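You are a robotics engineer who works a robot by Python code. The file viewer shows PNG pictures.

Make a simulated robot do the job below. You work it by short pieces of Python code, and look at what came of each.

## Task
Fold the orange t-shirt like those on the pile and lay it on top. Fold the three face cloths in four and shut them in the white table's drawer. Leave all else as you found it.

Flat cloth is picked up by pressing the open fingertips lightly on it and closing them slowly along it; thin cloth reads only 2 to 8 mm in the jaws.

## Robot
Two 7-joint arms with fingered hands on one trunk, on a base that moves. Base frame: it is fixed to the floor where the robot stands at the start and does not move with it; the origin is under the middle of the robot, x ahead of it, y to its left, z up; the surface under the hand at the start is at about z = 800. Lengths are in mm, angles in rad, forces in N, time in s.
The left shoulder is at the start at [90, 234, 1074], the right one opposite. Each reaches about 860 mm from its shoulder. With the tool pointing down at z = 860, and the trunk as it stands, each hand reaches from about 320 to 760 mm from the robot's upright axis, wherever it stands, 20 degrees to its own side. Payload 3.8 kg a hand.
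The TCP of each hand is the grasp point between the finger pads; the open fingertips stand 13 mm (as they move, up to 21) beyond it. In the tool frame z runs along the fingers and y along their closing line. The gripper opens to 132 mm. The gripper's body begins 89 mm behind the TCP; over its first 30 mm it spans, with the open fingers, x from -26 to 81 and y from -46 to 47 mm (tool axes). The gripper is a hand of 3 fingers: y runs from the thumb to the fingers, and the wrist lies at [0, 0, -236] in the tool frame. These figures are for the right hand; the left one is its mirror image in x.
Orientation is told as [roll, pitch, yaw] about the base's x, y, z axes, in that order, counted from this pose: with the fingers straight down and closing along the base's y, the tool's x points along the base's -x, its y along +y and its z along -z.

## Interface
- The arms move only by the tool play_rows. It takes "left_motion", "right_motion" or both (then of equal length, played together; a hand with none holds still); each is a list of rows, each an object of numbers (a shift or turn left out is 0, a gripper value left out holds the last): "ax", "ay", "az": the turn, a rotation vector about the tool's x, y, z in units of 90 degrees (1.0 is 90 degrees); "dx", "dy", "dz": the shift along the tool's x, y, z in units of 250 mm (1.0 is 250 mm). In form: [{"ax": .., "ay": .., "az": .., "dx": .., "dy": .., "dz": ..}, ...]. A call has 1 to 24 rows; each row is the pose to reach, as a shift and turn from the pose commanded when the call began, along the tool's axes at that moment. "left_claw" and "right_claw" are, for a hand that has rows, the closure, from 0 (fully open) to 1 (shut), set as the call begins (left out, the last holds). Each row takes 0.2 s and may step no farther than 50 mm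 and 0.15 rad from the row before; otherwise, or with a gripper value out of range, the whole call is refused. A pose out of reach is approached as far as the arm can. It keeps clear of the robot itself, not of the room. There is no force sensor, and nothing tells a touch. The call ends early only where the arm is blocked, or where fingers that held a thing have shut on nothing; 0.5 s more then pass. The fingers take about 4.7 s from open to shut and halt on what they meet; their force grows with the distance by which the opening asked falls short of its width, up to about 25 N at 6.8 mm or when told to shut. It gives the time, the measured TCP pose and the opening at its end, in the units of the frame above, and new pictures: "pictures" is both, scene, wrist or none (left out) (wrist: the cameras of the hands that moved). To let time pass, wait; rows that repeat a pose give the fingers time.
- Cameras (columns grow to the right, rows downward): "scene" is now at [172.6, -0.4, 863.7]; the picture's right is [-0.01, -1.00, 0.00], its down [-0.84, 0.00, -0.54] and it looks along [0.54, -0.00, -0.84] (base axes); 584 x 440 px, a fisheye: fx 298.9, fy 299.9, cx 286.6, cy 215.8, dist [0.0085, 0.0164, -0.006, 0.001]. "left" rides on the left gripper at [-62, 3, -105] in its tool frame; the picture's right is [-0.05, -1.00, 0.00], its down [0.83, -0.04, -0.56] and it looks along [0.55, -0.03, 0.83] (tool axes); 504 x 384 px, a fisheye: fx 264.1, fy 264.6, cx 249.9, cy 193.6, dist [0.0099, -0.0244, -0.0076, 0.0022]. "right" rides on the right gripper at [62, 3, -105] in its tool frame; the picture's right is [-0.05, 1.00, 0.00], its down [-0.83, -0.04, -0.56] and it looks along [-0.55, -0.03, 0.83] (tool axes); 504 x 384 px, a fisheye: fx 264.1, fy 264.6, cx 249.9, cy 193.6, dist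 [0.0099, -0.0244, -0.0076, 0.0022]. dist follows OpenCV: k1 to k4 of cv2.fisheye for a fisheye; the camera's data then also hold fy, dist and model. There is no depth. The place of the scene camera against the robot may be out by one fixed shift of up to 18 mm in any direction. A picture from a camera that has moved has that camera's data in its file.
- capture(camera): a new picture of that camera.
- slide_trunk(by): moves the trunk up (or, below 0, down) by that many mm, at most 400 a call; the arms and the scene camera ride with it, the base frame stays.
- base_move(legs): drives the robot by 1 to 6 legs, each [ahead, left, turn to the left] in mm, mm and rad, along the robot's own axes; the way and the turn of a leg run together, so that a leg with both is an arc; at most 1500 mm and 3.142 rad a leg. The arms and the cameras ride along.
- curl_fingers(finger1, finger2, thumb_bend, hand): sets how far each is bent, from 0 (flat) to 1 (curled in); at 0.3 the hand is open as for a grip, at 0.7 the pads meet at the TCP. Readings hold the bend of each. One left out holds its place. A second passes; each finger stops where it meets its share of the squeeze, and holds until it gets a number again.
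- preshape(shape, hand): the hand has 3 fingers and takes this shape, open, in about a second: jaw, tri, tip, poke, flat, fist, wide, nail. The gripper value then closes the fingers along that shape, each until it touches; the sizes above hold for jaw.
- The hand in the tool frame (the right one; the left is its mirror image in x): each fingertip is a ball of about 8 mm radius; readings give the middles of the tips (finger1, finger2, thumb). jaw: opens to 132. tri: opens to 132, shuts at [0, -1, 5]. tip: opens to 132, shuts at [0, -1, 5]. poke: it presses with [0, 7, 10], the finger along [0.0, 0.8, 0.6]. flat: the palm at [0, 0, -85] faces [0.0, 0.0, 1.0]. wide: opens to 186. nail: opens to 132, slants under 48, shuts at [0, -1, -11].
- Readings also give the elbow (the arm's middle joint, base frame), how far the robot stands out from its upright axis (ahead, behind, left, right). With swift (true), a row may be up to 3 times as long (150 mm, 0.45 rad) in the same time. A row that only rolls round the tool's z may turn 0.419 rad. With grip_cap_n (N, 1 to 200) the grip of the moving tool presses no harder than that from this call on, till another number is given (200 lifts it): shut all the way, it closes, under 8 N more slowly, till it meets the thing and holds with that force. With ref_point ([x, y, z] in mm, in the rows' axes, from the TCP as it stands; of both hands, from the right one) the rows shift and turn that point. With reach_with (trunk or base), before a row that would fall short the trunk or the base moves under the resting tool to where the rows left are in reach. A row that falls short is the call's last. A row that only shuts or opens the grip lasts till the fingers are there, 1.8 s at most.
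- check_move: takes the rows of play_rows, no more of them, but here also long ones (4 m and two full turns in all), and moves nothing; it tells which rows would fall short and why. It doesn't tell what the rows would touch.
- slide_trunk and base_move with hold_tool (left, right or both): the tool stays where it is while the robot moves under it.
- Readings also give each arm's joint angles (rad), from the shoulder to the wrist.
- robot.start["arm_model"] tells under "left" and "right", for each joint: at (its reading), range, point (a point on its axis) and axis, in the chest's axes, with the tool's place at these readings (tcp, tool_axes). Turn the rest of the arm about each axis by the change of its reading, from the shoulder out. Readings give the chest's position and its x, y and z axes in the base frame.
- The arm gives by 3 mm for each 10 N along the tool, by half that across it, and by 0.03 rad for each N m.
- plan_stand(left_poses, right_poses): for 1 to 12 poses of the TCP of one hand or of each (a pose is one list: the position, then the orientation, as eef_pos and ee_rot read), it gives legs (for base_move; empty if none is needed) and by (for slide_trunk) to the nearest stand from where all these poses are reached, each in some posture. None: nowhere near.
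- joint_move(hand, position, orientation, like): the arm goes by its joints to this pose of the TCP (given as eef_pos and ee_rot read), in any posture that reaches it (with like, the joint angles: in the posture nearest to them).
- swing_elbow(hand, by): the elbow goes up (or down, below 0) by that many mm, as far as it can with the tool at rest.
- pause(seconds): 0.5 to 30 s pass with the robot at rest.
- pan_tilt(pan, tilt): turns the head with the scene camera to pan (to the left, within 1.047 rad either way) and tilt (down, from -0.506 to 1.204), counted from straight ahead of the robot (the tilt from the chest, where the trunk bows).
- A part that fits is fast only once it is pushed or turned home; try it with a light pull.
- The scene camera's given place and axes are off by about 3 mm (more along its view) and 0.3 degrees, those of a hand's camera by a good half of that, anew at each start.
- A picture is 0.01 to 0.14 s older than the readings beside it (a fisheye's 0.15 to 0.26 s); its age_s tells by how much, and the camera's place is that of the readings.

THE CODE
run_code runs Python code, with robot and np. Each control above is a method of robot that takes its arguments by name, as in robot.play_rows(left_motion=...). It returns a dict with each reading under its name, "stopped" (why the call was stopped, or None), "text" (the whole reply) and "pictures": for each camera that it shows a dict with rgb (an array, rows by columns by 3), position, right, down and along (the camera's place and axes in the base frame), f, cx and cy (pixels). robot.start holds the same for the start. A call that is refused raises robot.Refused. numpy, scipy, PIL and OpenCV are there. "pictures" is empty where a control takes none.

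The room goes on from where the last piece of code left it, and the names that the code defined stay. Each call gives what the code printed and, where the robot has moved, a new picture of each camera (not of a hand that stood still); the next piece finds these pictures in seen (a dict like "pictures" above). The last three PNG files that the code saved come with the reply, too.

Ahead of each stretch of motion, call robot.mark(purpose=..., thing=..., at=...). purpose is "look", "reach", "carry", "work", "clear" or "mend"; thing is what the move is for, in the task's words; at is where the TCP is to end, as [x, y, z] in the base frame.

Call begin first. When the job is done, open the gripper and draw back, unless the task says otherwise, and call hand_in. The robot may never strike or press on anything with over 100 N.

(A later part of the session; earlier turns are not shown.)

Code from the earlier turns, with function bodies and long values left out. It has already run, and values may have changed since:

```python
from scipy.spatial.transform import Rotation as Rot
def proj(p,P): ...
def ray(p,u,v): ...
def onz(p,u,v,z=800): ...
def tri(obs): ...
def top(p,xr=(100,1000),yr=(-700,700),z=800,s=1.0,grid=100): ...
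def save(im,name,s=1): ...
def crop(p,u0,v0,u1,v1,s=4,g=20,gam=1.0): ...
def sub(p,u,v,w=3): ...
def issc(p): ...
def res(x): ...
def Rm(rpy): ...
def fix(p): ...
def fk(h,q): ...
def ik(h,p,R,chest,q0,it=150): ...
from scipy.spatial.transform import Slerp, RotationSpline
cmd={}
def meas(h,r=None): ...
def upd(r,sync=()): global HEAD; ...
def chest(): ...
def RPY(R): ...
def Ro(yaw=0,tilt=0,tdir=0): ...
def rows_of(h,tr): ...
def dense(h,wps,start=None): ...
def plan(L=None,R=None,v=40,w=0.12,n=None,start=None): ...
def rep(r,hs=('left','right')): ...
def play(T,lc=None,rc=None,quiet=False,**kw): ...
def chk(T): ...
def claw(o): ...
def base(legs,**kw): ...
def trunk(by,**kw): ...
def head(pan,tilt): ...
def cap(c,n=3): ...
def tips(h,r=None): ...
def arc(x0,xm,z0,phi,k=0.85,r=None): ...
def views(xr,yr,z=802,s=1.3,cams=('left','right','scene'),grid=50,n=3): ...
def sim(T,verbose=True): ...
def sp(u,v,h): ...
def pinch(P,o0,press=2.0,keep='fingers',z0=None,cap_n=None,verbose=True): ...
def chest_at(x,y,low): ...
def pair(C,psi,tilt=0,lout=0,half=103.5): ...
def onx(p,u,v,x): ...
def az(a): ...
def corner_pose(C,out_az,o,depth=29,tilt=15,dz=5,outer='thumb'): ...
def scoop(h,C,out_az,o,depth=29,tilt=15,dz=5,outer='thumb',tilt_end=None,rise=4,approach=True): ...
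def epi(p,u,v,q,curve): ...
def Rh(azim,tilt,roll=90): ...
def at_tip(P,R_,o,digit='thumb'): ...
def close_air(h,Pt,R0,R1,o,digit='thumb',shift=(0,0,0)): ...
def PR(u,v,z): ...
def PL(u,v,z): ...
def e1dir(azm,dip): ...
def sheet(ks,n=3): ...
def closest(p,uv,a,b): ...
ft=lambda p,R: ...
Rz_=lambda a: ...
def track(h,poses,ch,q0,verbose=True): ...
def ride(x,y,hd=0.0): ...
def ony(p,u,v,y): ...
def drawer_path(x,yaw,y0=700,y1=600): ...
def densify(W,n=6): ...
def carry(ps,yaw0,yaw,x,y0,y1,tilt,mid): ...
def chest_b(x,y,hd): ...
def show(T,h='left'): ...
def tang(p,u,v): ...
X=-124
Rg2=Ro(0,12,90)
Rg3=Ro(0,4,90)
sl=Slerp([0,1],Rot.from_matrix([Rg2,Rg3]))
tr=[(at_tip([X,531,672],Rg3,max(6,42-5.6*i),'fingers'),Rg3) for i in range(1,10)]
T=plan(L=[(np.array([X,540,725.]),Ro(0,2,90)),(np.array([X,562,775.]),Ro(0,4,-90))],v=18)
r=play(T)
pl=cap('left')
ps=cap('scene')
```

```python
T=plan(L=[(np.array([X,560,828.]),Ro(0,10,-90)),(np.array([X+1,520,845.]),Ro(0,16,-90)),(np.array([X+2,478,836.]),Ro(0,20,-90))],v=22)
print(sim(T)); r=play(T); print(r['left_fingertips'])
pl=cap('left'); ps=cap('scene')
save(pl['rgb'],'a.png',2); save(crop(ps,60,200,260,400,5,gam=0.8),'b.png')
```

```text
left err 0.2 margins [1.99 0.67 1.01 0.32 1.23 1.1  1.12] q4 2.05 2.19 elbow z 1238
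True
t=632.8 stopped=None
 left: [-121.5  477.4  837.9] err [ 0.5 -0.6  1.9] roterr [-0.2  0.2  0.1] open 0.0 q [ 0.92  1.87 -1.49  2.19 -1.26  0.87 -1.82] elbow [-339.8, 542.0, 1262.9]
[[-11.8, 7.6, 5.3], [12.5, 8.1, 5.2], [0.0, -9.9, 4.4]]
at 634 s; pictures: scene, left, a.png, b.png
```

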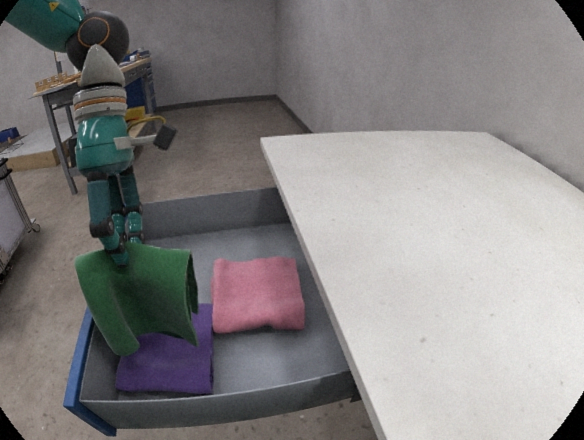

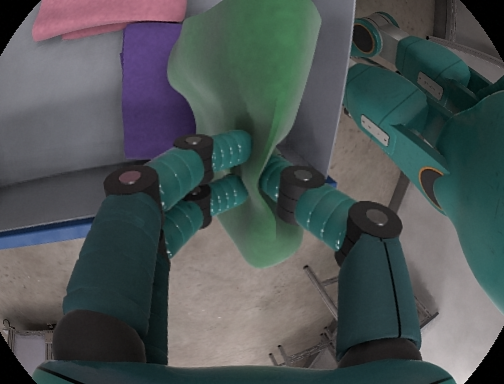

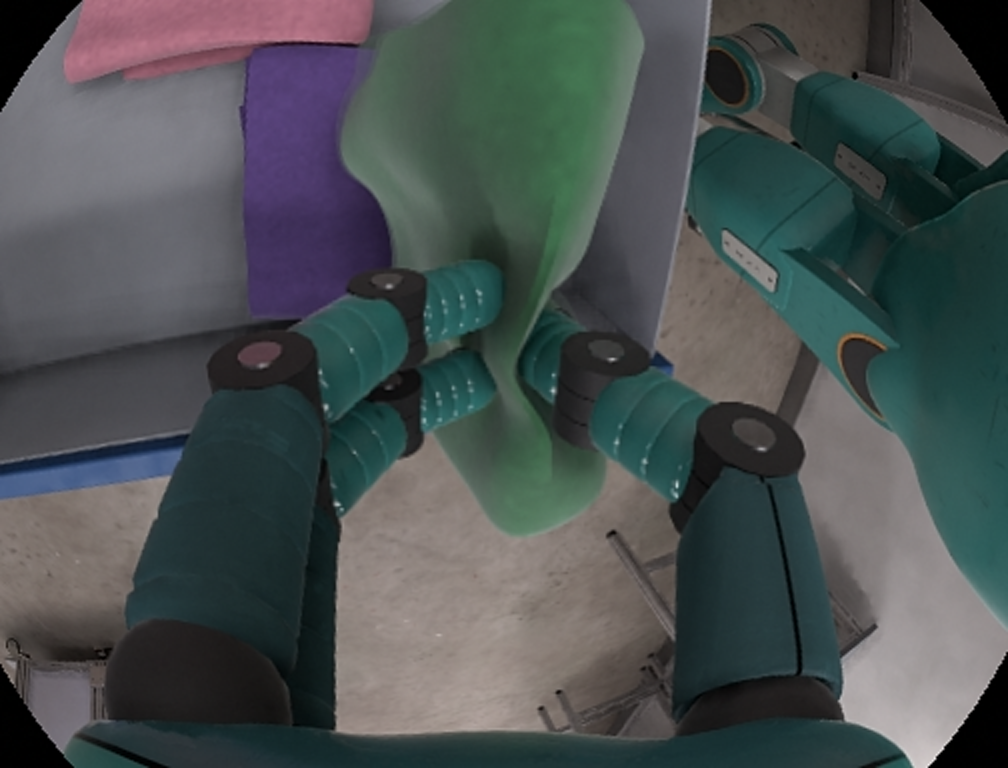

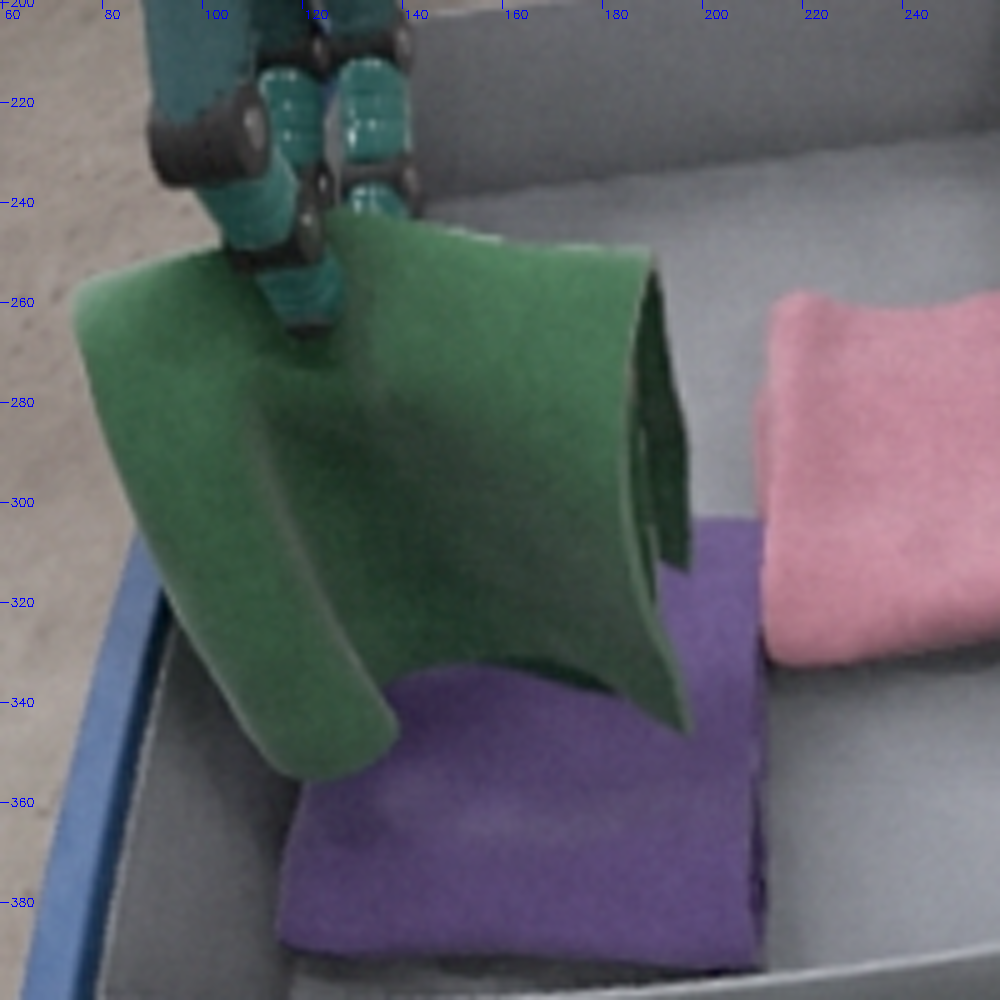

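```python
print('lead +x',tri([(pl,378/2,40/2),(ps,198,314)]))
print('trail +x',tri([(pl,636/2,18/2),(ps,198,346)]))
print('-x top',tri([(pl,515/2,535/2),(ps,74.5,260)]))
for y in (410,430,450): print(y,[ony(ps,u,v,y).round() for u,v in [(122,355),(155,332),(198,346),(190,250)]])
for z in (680,700,720): print(z,onz(pl,342/2,150/2,z).round())
print('purple',[onz(pl,u/2,v/2,650).round() for u,v in [(250,47),(240,110),(252,315)]])
```

```text
lead +x (array([-52.852, 482.639, 699.68 ]), [8.952518035173906, 8.952518035173915])
trail +x (array([-40.785, 393.422, 753.674]), [10.717125748728893, 10.717125748728911])
-x top (array([-191.398,  467.146,  834.641]), [0.0924986055754908, 0.09249860557544856])
410 [array([-163.,  410.,  715.]), array([-101.,  410.,  762.]), array([-57., 410., 723.]), array([-33., 410., 877.])]
430 [array([-180.,  430.,  683.]), array([-112.,  430.,  734.]), array([-64., 430., 692.]), array([-37., 430., 861.])]
450 [array([-197.,  450.,  651.]), array([-122.,  450.,  707.]), array([-70., 450., 661.]), array([-41., 450., 844.])]
680 [-95. 499. 680.]
700 [-93. 501. 700.]
720 [-90. 502. 720.]
purple [array([-39., 544., 650.]), array([-72., 550., 650.]), array([-188.,  556.,  650.])]
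at 634 s; pictures: none, as the robot has not moved
```

```python
X=-122
Wd=[(np.array([X,y,z],float),Ro(0,t,-90)) for y,z,t in [(468,806,23),(490,793,23),(545,780,23),(600,752,22)]]
T=plan(L=Wd,v=20); print(sim(T)); r=play(T); print(r['left_fingertips'])
pl=cap('left'); ps=cap('scene')
save(pl['rgb'],'a.png',2); save(crop(ps,80,190,280,400,5,gam=0.8),'b.png')
```

```text
left err 0.2 margins [1.99 0.71 1.03 0.32 1.58 1.04 0.69] q4 1.53 2.19 elbow z 1187
True
t=636.7 stopped=None
 left: [-121.5  599.3  753. ] err [ 0.5 -0.7  1. ] roterr [-0.  -0.1  0.1] open 0.0 q [ 0.86  1.57 -1.55  1.53 -0.99  0.96 -2.32] elbow [-289.9, 570.1, 1190.0]
[[-11.7, 6.4, 5.1], [12.5, 8.1, 5.2], [0.0, -9.9, 4.4]]
at 637 s; pictures: scene, left, a.png, b.png
```

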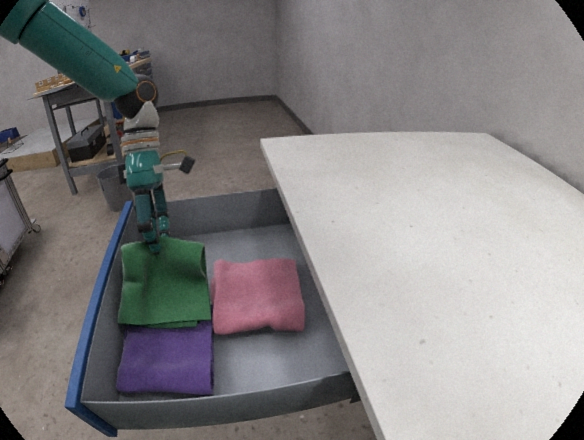

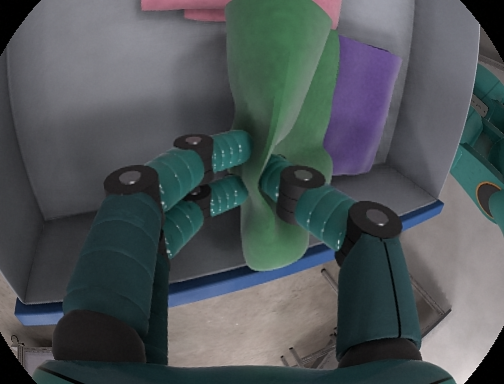

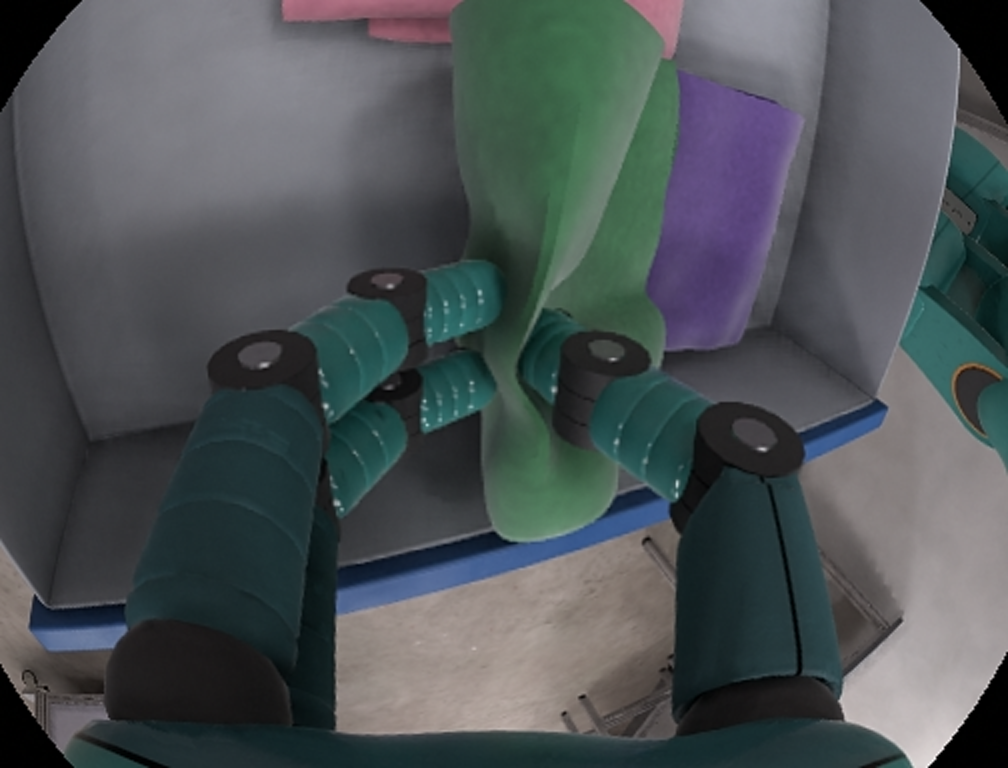

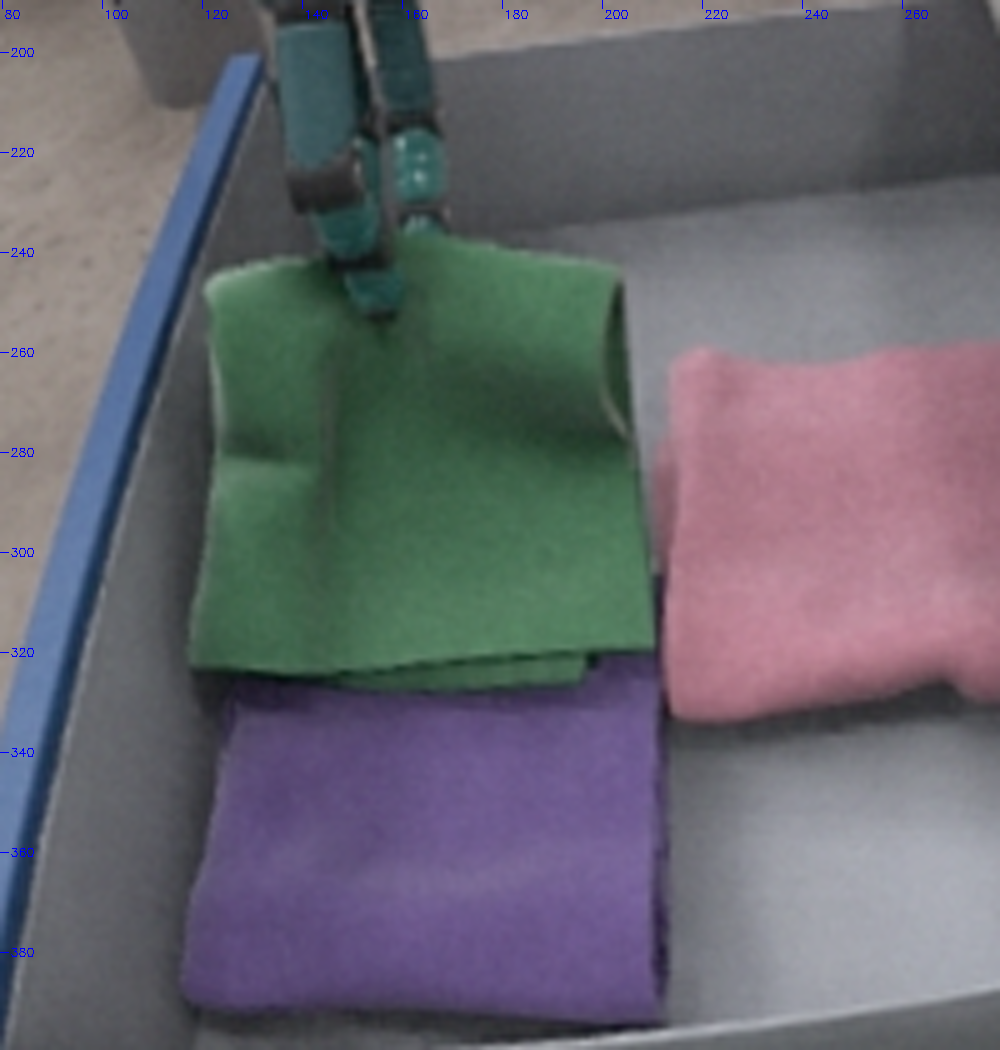

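```python
Wd=[(np.array([X,y,z],float),Ro(0,t,-90)) for y,z,t in [(645,724,19),(676,688,14),(690,664,11)]]
T=plan(L=Wd,v=18); print(sim(T)); r=play(T); print(tips('left').round())
pl=cap('left'); ps=cap('scene')
save(pl['rgb'],'a.png',2); save(crop(ps,80,190,280,400,5,gam=0.8),'b.png')
```

```text
left err 0.2 margins [1.94 1.   1.01 1.01 1.86 1.03 0.51] q4 1.05 1.5 elbow z 1113
True
t=639.4 stopped=None
 left: [-121.6  690.   667.5] err [0.4 0.  3.5] roterr [ 0.2  0.  -0. ] open 0.3 q [ 0.81  1.33 -1.56  1.08 -1.    0.85 -2.48] elbow [-246.0, 572.2, 1118.1]
[[-110.  695.  660.]
 [-134.  697.  661.]
 [-122.  679.  665.]]
at 639 s; pictures: scene, left, a.png, b.png
```

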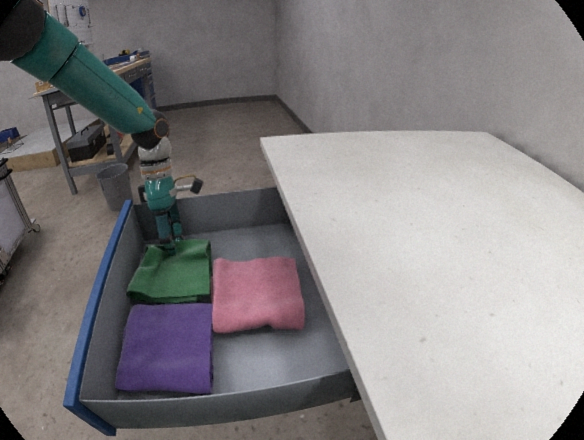

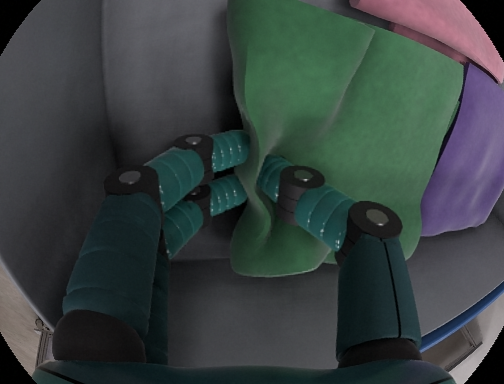

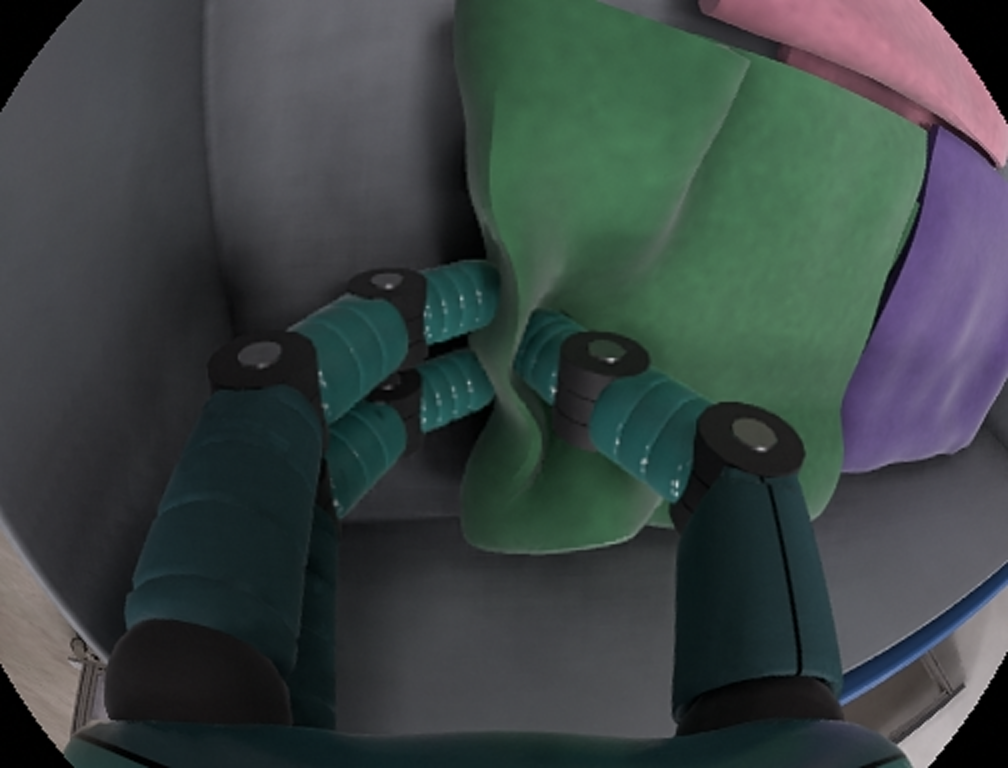

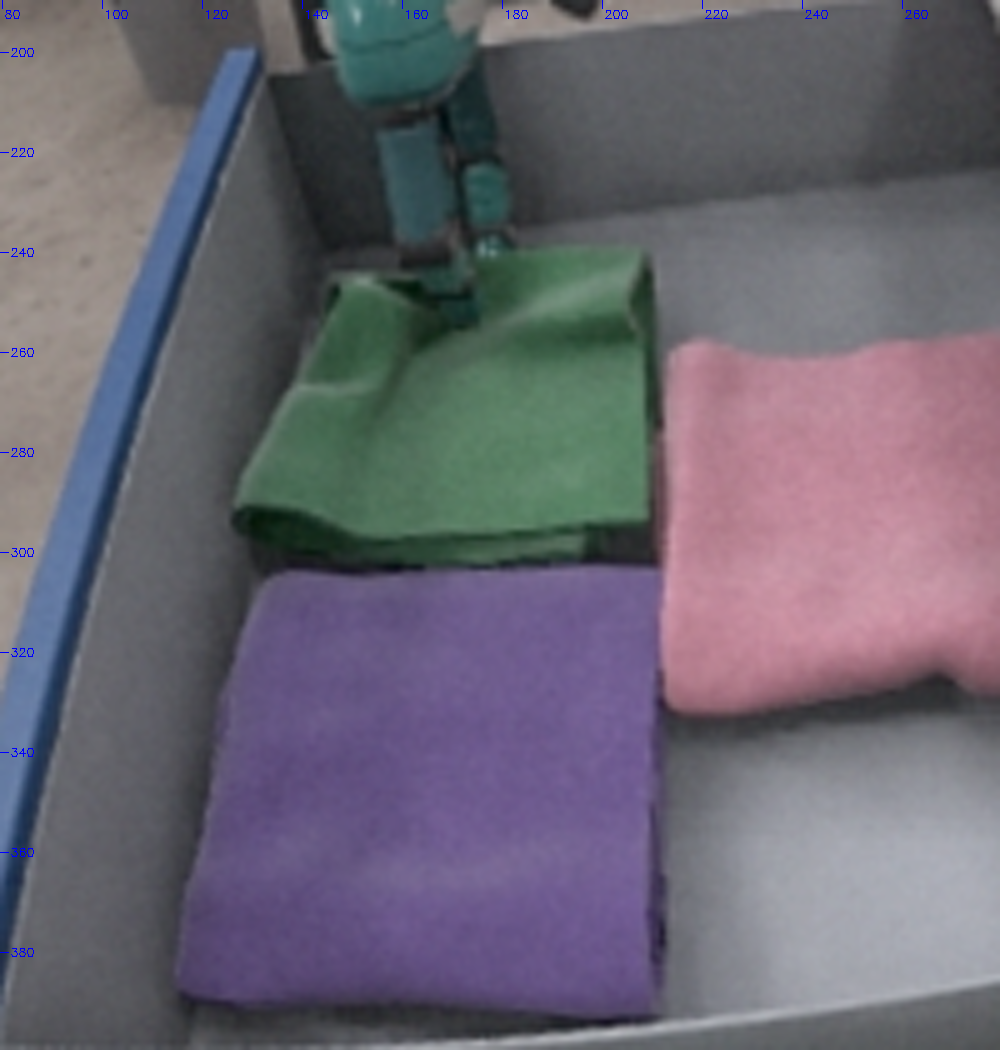

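```python
robot.mark(purpose='clear',thing='green face cloth',at=[-110,660,760])
R1=cmd['left'][1]
tr=[(np.array([X,690+dy,664+dz],float),R1) for dy,dz in [(-1,4),(-3,8),(-5,11),(-8,13),(-10,14),(-11,16),(-11,24)]]
r=play({'left':tr},lc=claw(34),quiet=True)
T=plan(L=[(np.array([X,677,720.]),Ro(0,8,-90)),(np.array([-105,620,780.]),Ro(35,0,0))],v=30); print(sim(T))
r=play(T,lc=claw(44))
pl=cap('left'); ps=cap('scene'); plH=pl; psH=ps
save(pl['rgb'],'a.png',2); save(crop(ps,100,200,320,400,5,gam=0.8),'b.png')
```

```text
left err 0.1 margins [1.91 0.85 0.88 0.62 1.25 1.18 0.63] q4 1.27 1.89 elbow z 1150
True
t=643.3 stopped=None
 left: [-104.7  619.3  781.2] err [ 0.3 -0.7  1.2] roterr [-0.1 -0.1  0.3] open 44.5 q [ 1.03  1.72 -1.64  1.89 -1.61  0.77 -1.09] elbow [-305.9, 562.0, 1231.1]
at 643 s; pictures: scene, left, a.png, b.png
```

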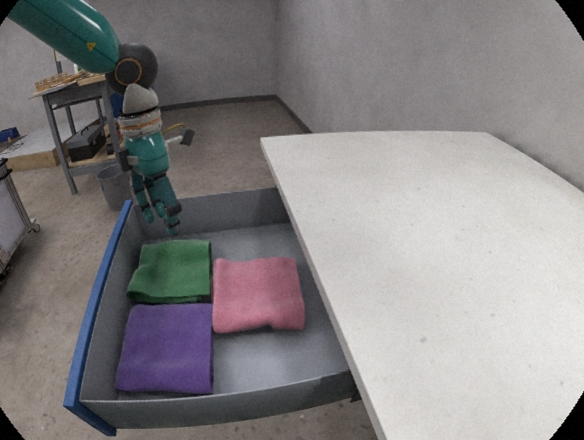

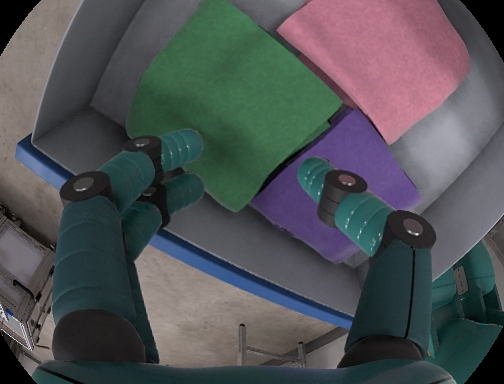

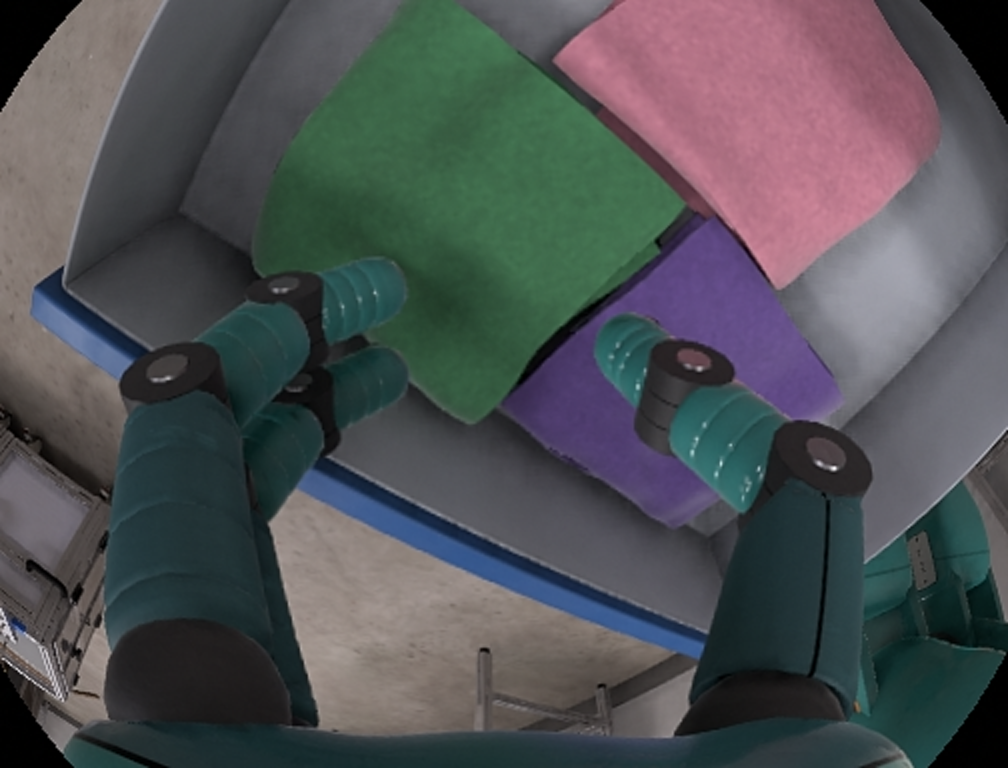

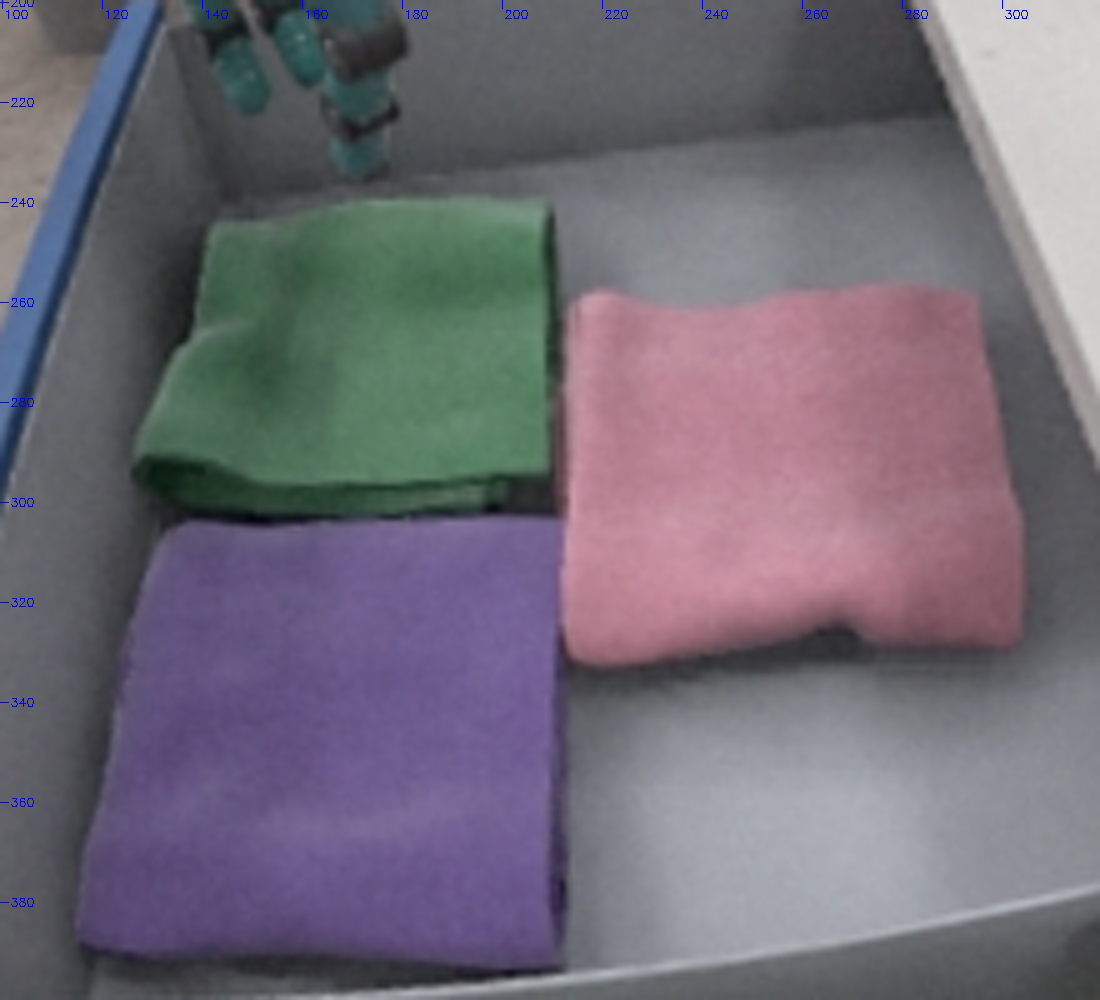

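```python
print('top +x corner',tri([(pl,686/2,205/2),(ps,209.5,294)]))
print('2nd corner',tri([(pl,662/2,250/2),(ps,197,300.5)]))
print('-x end',tri([(pl,475/2,424/2),(ps,126,294)]))
for z in (650,660,670): print(z,[onz(pl,u/2,v/2,z).round() for u,v in [(405,2),(300,125),(252,250)]],[onz(ps,u,v,z).round() for u,v in [(209,240),(175,239.5),(142,244.5)]])
save(top(pl,xr=(-230,150),yr=(340,770),z=657,s=2.3,grid=50),'a.png')
save(crop(ps,180,230,230,310,12,gam=0.6),'b.png'); save(crop(pl,240,10,370,140,7,gam=0.6),'c.png')
```

```text
top +x corner (array([-47.607, 556.406, 655.613]), [2.2803521672181373, 2.280352167218148])
2nd corner (array([-70.902, 547.853, 652.007]), [1.8597039006267657, 1.8597039006267493])
-x end (array([-198.555,  562.999,  668.66 ]), [2.406025465023389, 2.4060254650234834])
650 [array([-52., 710., 650.]), array([-124.,  717.,  650.]), array([-191.,  708.,  650.])] [array([-49., 714., 650.]), array([-126.,  731.,  650.]), array([-203.,  727.,  650.])]
660 [array([-52., 708., 660.]), array([-121.,  715.,  660.]), array([-185.,  706.,  660.])] [array([-48., 701., 660.]), array([-122.,  717.,  660.]), array([-197.,  714.,  660.])]
670 [array([-52., 706., 670.]), array([-118.,  712.,  670.]), array([-180.,  704.,  670.])] [array([-46., 688., 670.]), array([-119.,  704.,  670.]), array([-192.,  700.,  670.])]
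at 643 s; pictures: a.png, b.png, c.png
```

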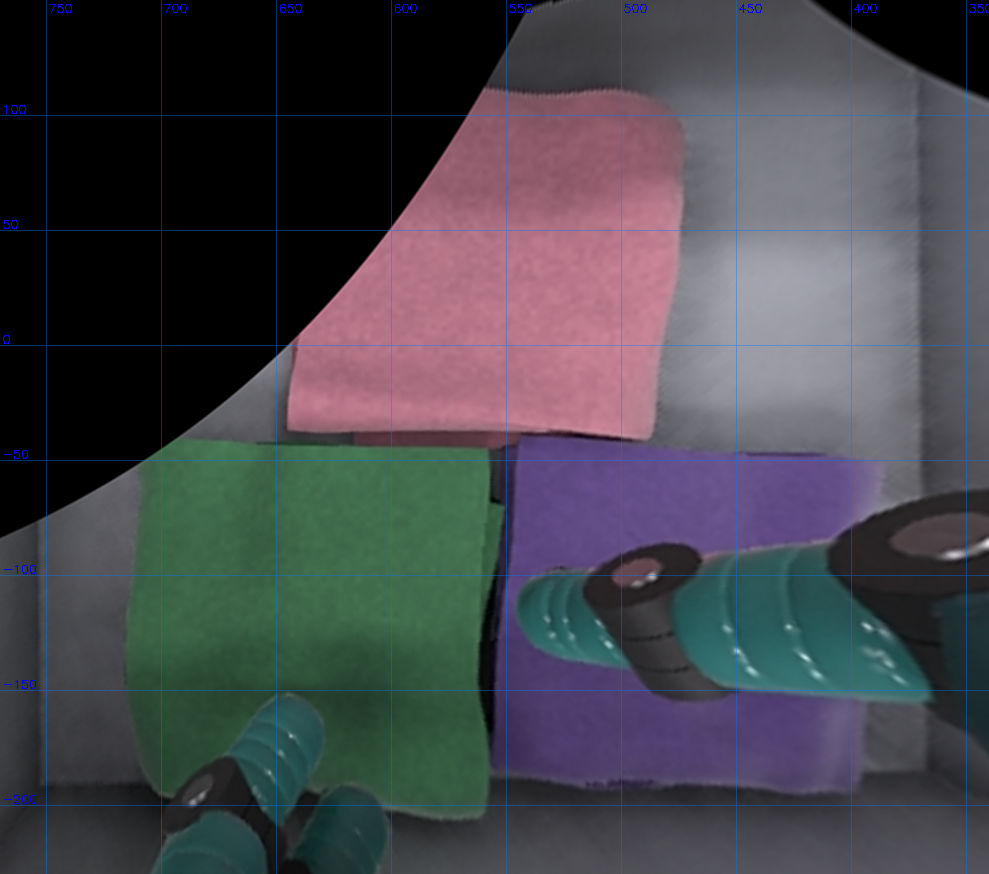

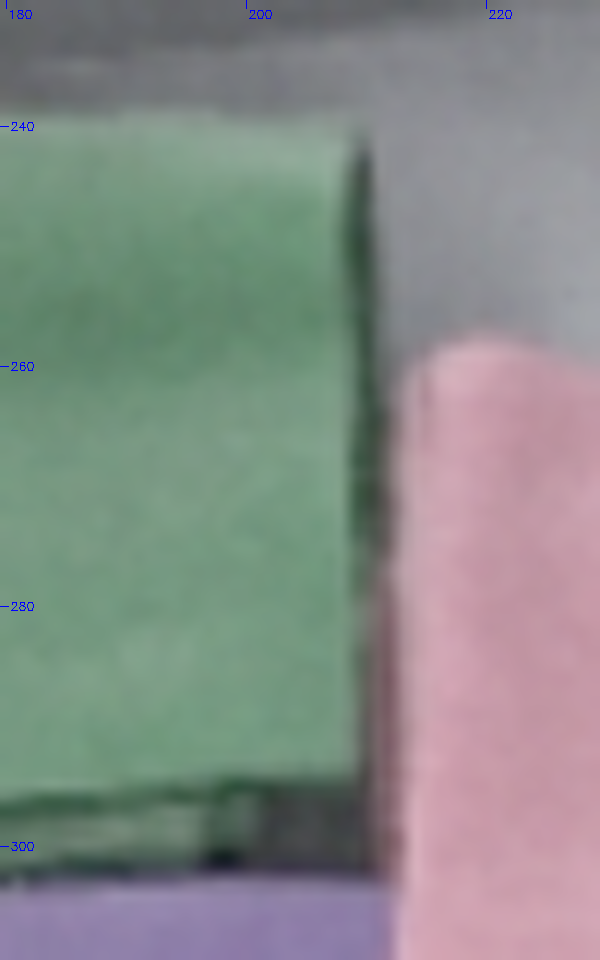

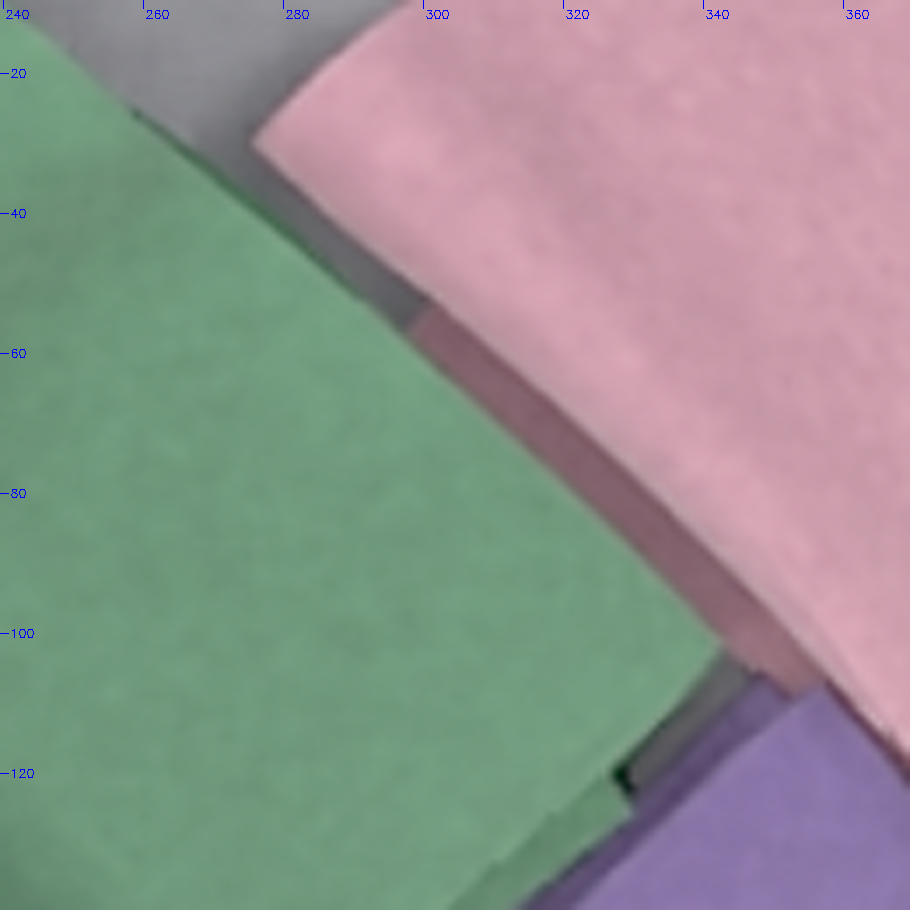

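```python
def Rxy(yaw,tx,ty): return Ro(yaw,np.hypot(tx,ty),np.degrees(np.arctan2(ty,tx)))
Rk=Rxy(178,4,8)
Wa=[(np.array([-50,560,790.]),Rxy(105,0,4)),(np.array([10,495,760.]),Rxy(170,4,7)),(np.array([30,485,695.]),Rk)]
Wg=[(np.array([30,485,661.]),Rk),(np.array([30,505,663.]),Rk)]
Wu=[(np.array([20,530,730.]),Rxy(180,3,0)),(np.array([4,535,790.]),Rxy(182,2,-8)),(np.array([2,500,822.]),Rxy(186,2,-16)),(np.array([4,450,815.]),Rxy(190,2,-22))]
Wd=[(np.array([x,y,z],float),Rxy(yw,3,-t)) for x,y,z,t,yw in [(6,445,795,23,190),(6,470,780,23,190),(10,525,766,23,190),(26,580,738,22,190),(36,630,708,19,187),(38,668,678,14,184),(38,688,663,11,182)]]
T=plan(L=Wa+Wg+Wu+Wd,v=35); print(len(T['left']),sim(T)); chk(T); show(T)
```

```text
left err 0.1 margins [1.91 0.85 0.92 0.34 0.51 0.9  0.78] q4 0.7 2.18 elbow z 1060
46 True
every row is in reach
left fingertips at the last pose, as now bent (base frame): [[28.0, 657.0, 664.0], [51.0, 658.0, 665.0], [38.0, 717.0, 654.0]]
[-104.  619.  781.] 0.1 [ 1.03  1.71 -1.64  1.9  -1.62  0.77 -1.06] [-306.  562. 1231.]
[-102.  616.  782.] 0.0 [ 1.03  1.72 -1.64  1.91 -1.63  0.78 -0.99] [-306.  562. 1231.]
[-98. 613. 783.] 0.0 [ 1.03  1.72 -1.64  1.93 -1.65  0.78 -0.88] [-305.  562. 1231.]
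[-94. 608. 785.] 0.0 [ 1.04  1.71 -1.63  1.95 -1.68  0.79 -0.74] [-304.  563. 1231.]
[-89. 603. 787.] 0.0 [ 1.04  1.71 -1.63  1.97 -1.71  0.8  -0.59] [-303.  563. 1231.]
[-84. 597. 788.] 0.0 [ 1.05  1.7  -1.62  1.99 -1.74  0.81 -0.44] [-302.  564. 1230.]
[-80. 592. 789.] 0.0 [ 1.05  1.7  -1.62  2.01 -1.76  0.82 -0.29] [-300.  565. 1229.]
[-75. 587. 789.] 0.0 [ 1.05  1.69 -1.61  2.03 -1.79  0.83 -0.15] [-297.  566. 1227.]
[-70. 582. 790.] 0.0 [ 1.05  1.68 -1.6   2.04 -1.82  0.85  0.  ] [-295.  567. 1225.]
[-65. 576. 790.] 0.0 [ 1.05  1.66 -1.6   2.06 -1.84  0.87  0.15] [-291.  568. 1223.]
[-60. 571. 790.] 0.0 [ 1.05  1.65 -1.59  2.07 -1.87  0.89  0.29] [-288.  569. 1220.]
[-55. 565. 790.] 0.0 [ 1.06  1.63 -1.58  2.09 -1.89  0.91  0.43] [-284.  570. 1218.]
[-49. 559. 790.] 0.0 [ 1.06  1.62 -1.57  2.1  -1.91  0.93  0.58] [-280.  572. 1214.]
[-44. 553. 790.] 0.0 [ 1.05  1.61 -1.56  2.11 -1.93  0.93  0.71] [-277.  573. 1212.]
[-39. 547. 789.] 0.0 [ 1.04  1.59 -1.55  2.12 -1.95  0.94  0.85] [-275.  573. 1209.]
[-34. 541. 788.] 0.0 [ 1.04  1.58 -1.54  2.14 -1.97  0.95  0.99] [-272.  574. 1205.]
[-29. 534. 786.] 0.0 [ 1.03  1.56 -1.53  2.15 -2.    0.96  1.13] [-269.  575. 1201.]
[-24. 528. 784.] 0.0 [ 1.02  1.54 -1.52  2.16 -2.03  0.97  1.28] [-265.  576. 1196.]
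[-18. 521. 781.] 0.0 [ 1.01  1.52 -1.51  2.17 -2.06  0.98  1.42] [-260.  577. 1190.]
[-13. 515. 777.] 0.0 [ 0.99  1.5  -1.49  2.17 -2.09  1.    1.56] [-256.  578. 1183.]
[ -7. 509. 773.] 0.0 [ 0.98  1.47 -1.48  2.18 -2.12  1.02  1.7 ] [-250.  579. 1175.]
[ -0. 503. 769.] 0.0 [ 0.97  1.43 -1.47  2.17 -2.15  1.04  1.84] [-244.  579. 1166.]
[  6. 498. 763.] 0.0 [ 0.95  1.4  -1.45  2.17 -2.18  1.06  1.97] [-238.  579. 1157.]
[ 15. 492. 752.] 0.0 [ 0.94  1.35 -1.44  2.14 -2.21  1.08  2.08] [-228.  578. 1143.]
[ 27. 487. 719.] 0.0 [ 0.9   1.25 -1.45  2.05 -2.28  1.07  2.17] [-212.  574. 1114.]
[ 30. 485. 683.] 0.0 [ 0.85  1.17 -1.46  1.95 -2.34  1.04  2.22] [-203.  567. 1088.]
[ 30. 490. 661.] 0.0 [ 0.83  1.13 -1.47  1.88 -2.36  1.    2.2 ] [-200.  563. 1076.]
[ 29. 514. 672.] 0.1 [ 0.86  1.19 -1.47  1.84 -2.23  0.93  2.09] [-206.  569. 1094.]
[ 24. 526. 706.] 0.1 [ 0.9   1.28 -1.45  1.88 -2.06  0.92  1.98] [-219.  575. 1123.]
[ 18. 531. 739.] 0.1 [ 0.94  1.37 -1.43  1.91 -1.88  0.92  1.87] [-233.  579. 1150.]
[  8. 534. 770.] 0.1 [ 0.97  1.46 -1.41  1.93 -1.7   0.94  1.75] [-248.  579. 1173.]
[  3. 533. 798.] 0.0 [ 0.99  1.51 -1.38  1.93 -1.53  0.97  1.65] [-258.  577. 1190.]
[  2. 506. 821.] 0.0 [ 1.01  1.55 -1.36  1.98 -1.41  1.    1.66] [-264.  576. 1200.]
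[  3. 473. 820.] 0.0 [ 1.    1.53 -1.36  2.02 -1.37  0.98  1.73] [-262.  577. 1195.]
[  5. 448. 811.] 0.0 [ 0.97  1.5  -1.36  2.03 -1.35  0.95  1.77] [-257.  578. 1185.]
[  6. 456. 786.] 0.0 [ 0.93  1.46 -1.38  1.96 -1.35  0.91  1.7 ] [-252.  578. 1170.]
[  7. 487. 775.] 0.0 [ 0.92  1.44 -1.37  1.83 -1.28  0.93  1.57] [-250.  578. 1164.]
[  9. 518. 768.] 0.0 [ 0.91  1.42 -1.36  1.71 -1.22  0.98  1.45] [-245.  578. 1158.]
[ 15. 546. 757.] 0.0 [ 0.91  1.37 -1.35  1.57 -1.18  1.01  1.36] [-235.  578. 1146.]
[ 24. 573. 742.] 0.1 [ 0.91  1.3  -1.34  1.41 -1.16  1.05  1.27] [-219.  577. 1131.]
[ 31. 600. 727.] 0.1 [ 0.92  1.23 -1.34  1.26 -1.15  1.08  1.17] [-203.  574. 1116.]
[ 36. 626. 711.] 0.1 [ 0.92  1.16 -1.33  1.09 -1.15  1.1   1.06] [-186.  570. 1100.]
[ 37. 651. 692.] 0.1 [ 0.92  1.09 -1.33  0.95 -1.17  1.09  0.96] [-170.  564. 1085.]
[ 38. 669. 677.] 0.1 [ 0.92  1.03 -1.33  0.83 -1.19  1.08  0.88] [-158.  558. 1073.]
[ 38. 682. 668.] 0.1 [ 0.92  0.99 -1.33  0.75 -1.2   1.07  0.82] [-149.  553. 1064.]
[ 38. 688. 663.] 0.1 [ 0.92  0.97 -1.33  0.7  -1.2   1.06  0.79] [-144.  550. 1060.]
at 643 s; pictures: scene
```

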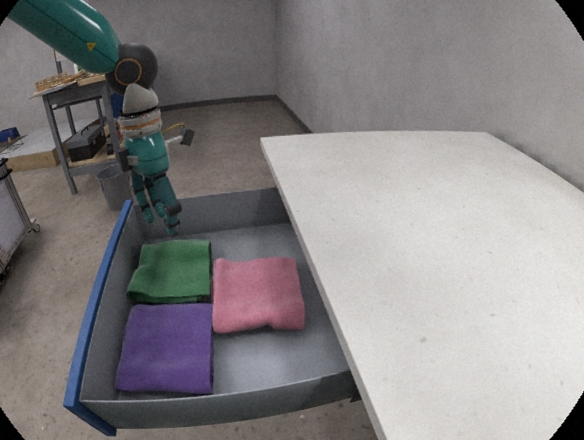

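```python
robot.mark(purpose='mend',thing='pink face cloth',at=[30,485,661])
T=plan(L=Wa,v=35,w=0.125); r=play(T,lc=claw(46)); print(tips('left').round())
pl=cap('left'); ps=cap('scene')
save(pl['rgb'],'a.png',2); save(crop(ps,160,220,360,400,5,gam=0.8),'b.png')
print([onz(pl,u,v,655).round() for u,v in [(250,100),(250,200)]])
```

```text
t=649.3 stopped=None
 left: [ 30.4 484.5 696.4] err [ 0.4 -0.5  1.4] roterr [-0.2 -0.1 -0.2] open 46.2 q [ 0.88  1.19 -1.48  1.98 -2.31  1.04  2.22] elbow [-203.0, 570.0, 1099.1]
[[ 18. 455. 686.]
 [ 42. 454. 688.]
 [ 32. 517. 696.]]
[array([  7., 490., 655.]), array([ 78., 491., 655.])]
at 649 s; pictures: scene, left, a.png, b.png
```

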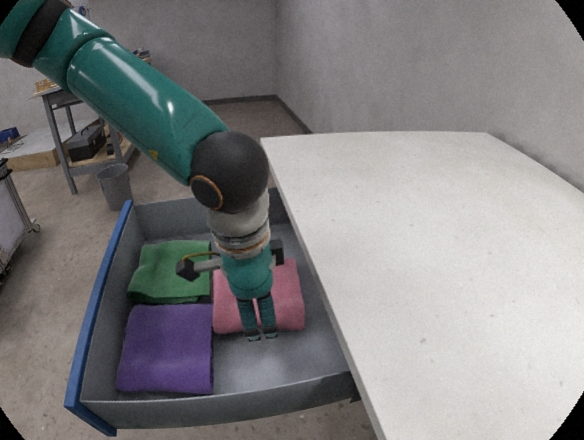

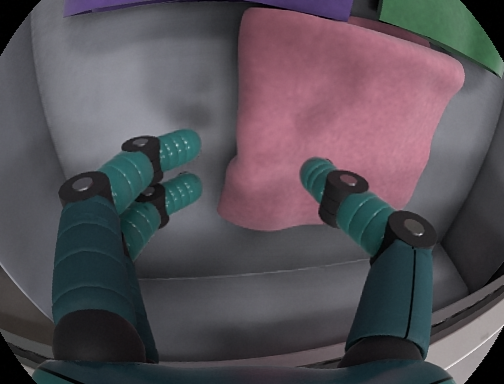

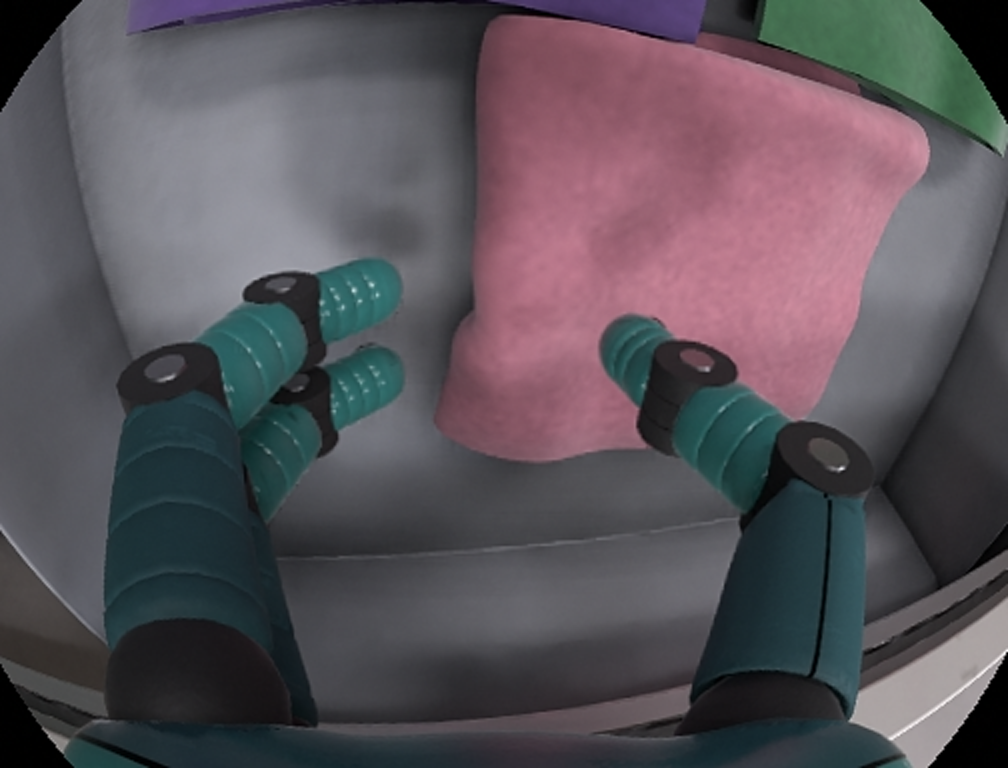

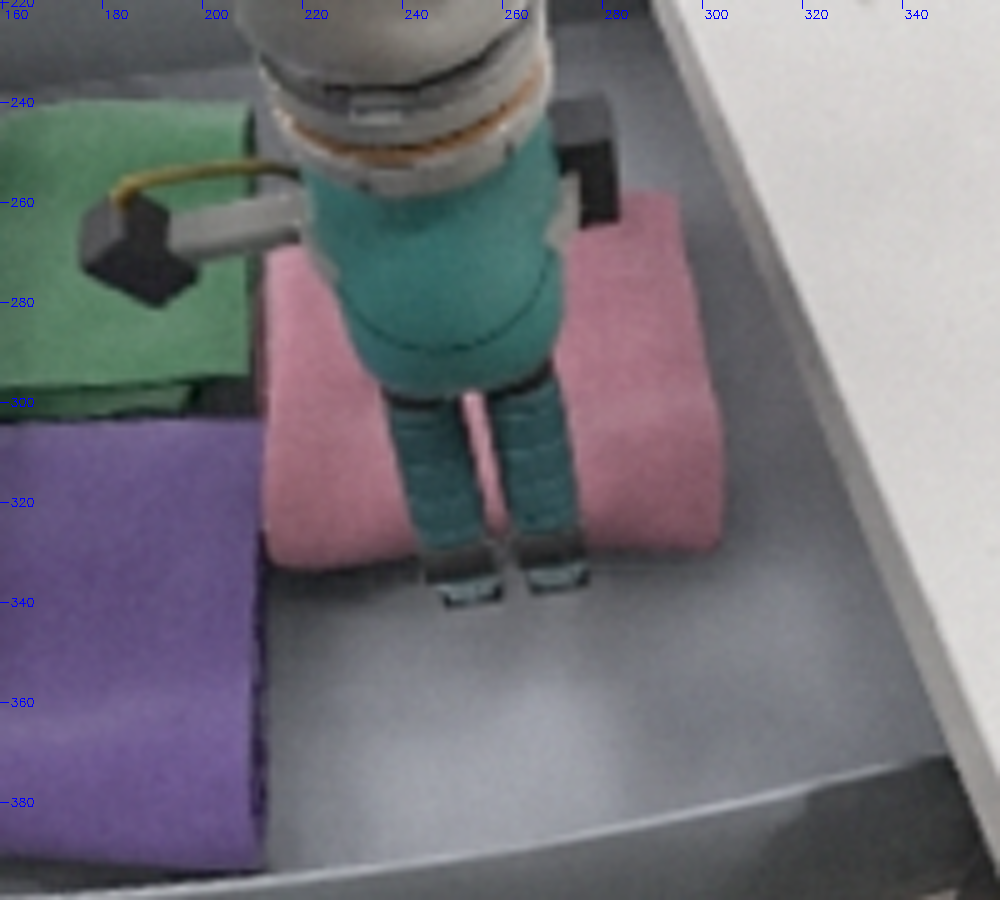

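```python
p0=np.array([31,484,660.])
r=play(plan(L=[(p0,Rk)],v=14)); print(tips('left').round())
e=meas('left')[0][2]-660
dz=max(0,e-3.5) if e>2.2 else -2
y=Rk[:,1]
tr=[(p0+[0,0,dz]-y*min(41,5.6*i)/2,Rk) for i in range(1,11)]
r=play({'left':tr},lc=1); print(tips('left').round(),r['left_fingertips'])
pl=cap('left'); ps=cap('scene')
save(pl['rgb'],'a.png',2); save(crop(ps,160,220,360,400,5,gam=0.8),'b.png')
```

```text
t=650.5 stopped=None
 left: [ 31.  483.2 661.9] err [ 0.  -0.8  1.9] roterr [-0.2  0.  -0.2] open 46.2 q [ 0.83  1.12 -1.48  1.89 -2.36  1.    2.21] elbow [-198.1, 562.2, 1075.0]
[[ 19. 454. 652.]
 [ 42. 453. 653.]
 [ 33. 516. 662.]]
t=653.0 stopped=None
 left: [ 32.7 503.4 664.2] err [ 1.086 -0.885  3.301] roterr [ 0.1 -0.1 -0.1] open 0.3 q [ 0.86  1.15 -1.5   1.85 -2.32  0.96  2.17] elbow [-198.1, 565.0, 1084.0]
[[ 20. 498. 656.]
 [ 46. 497. 657.]
 [ 34. 521. 660.]] [[-12.7, 7.0, 6.5], [12.8, 6.5, 7.3], [0.6, -17.3, 6.3]]
at 653 s; pictures: scene, left, a.png, b.png
```

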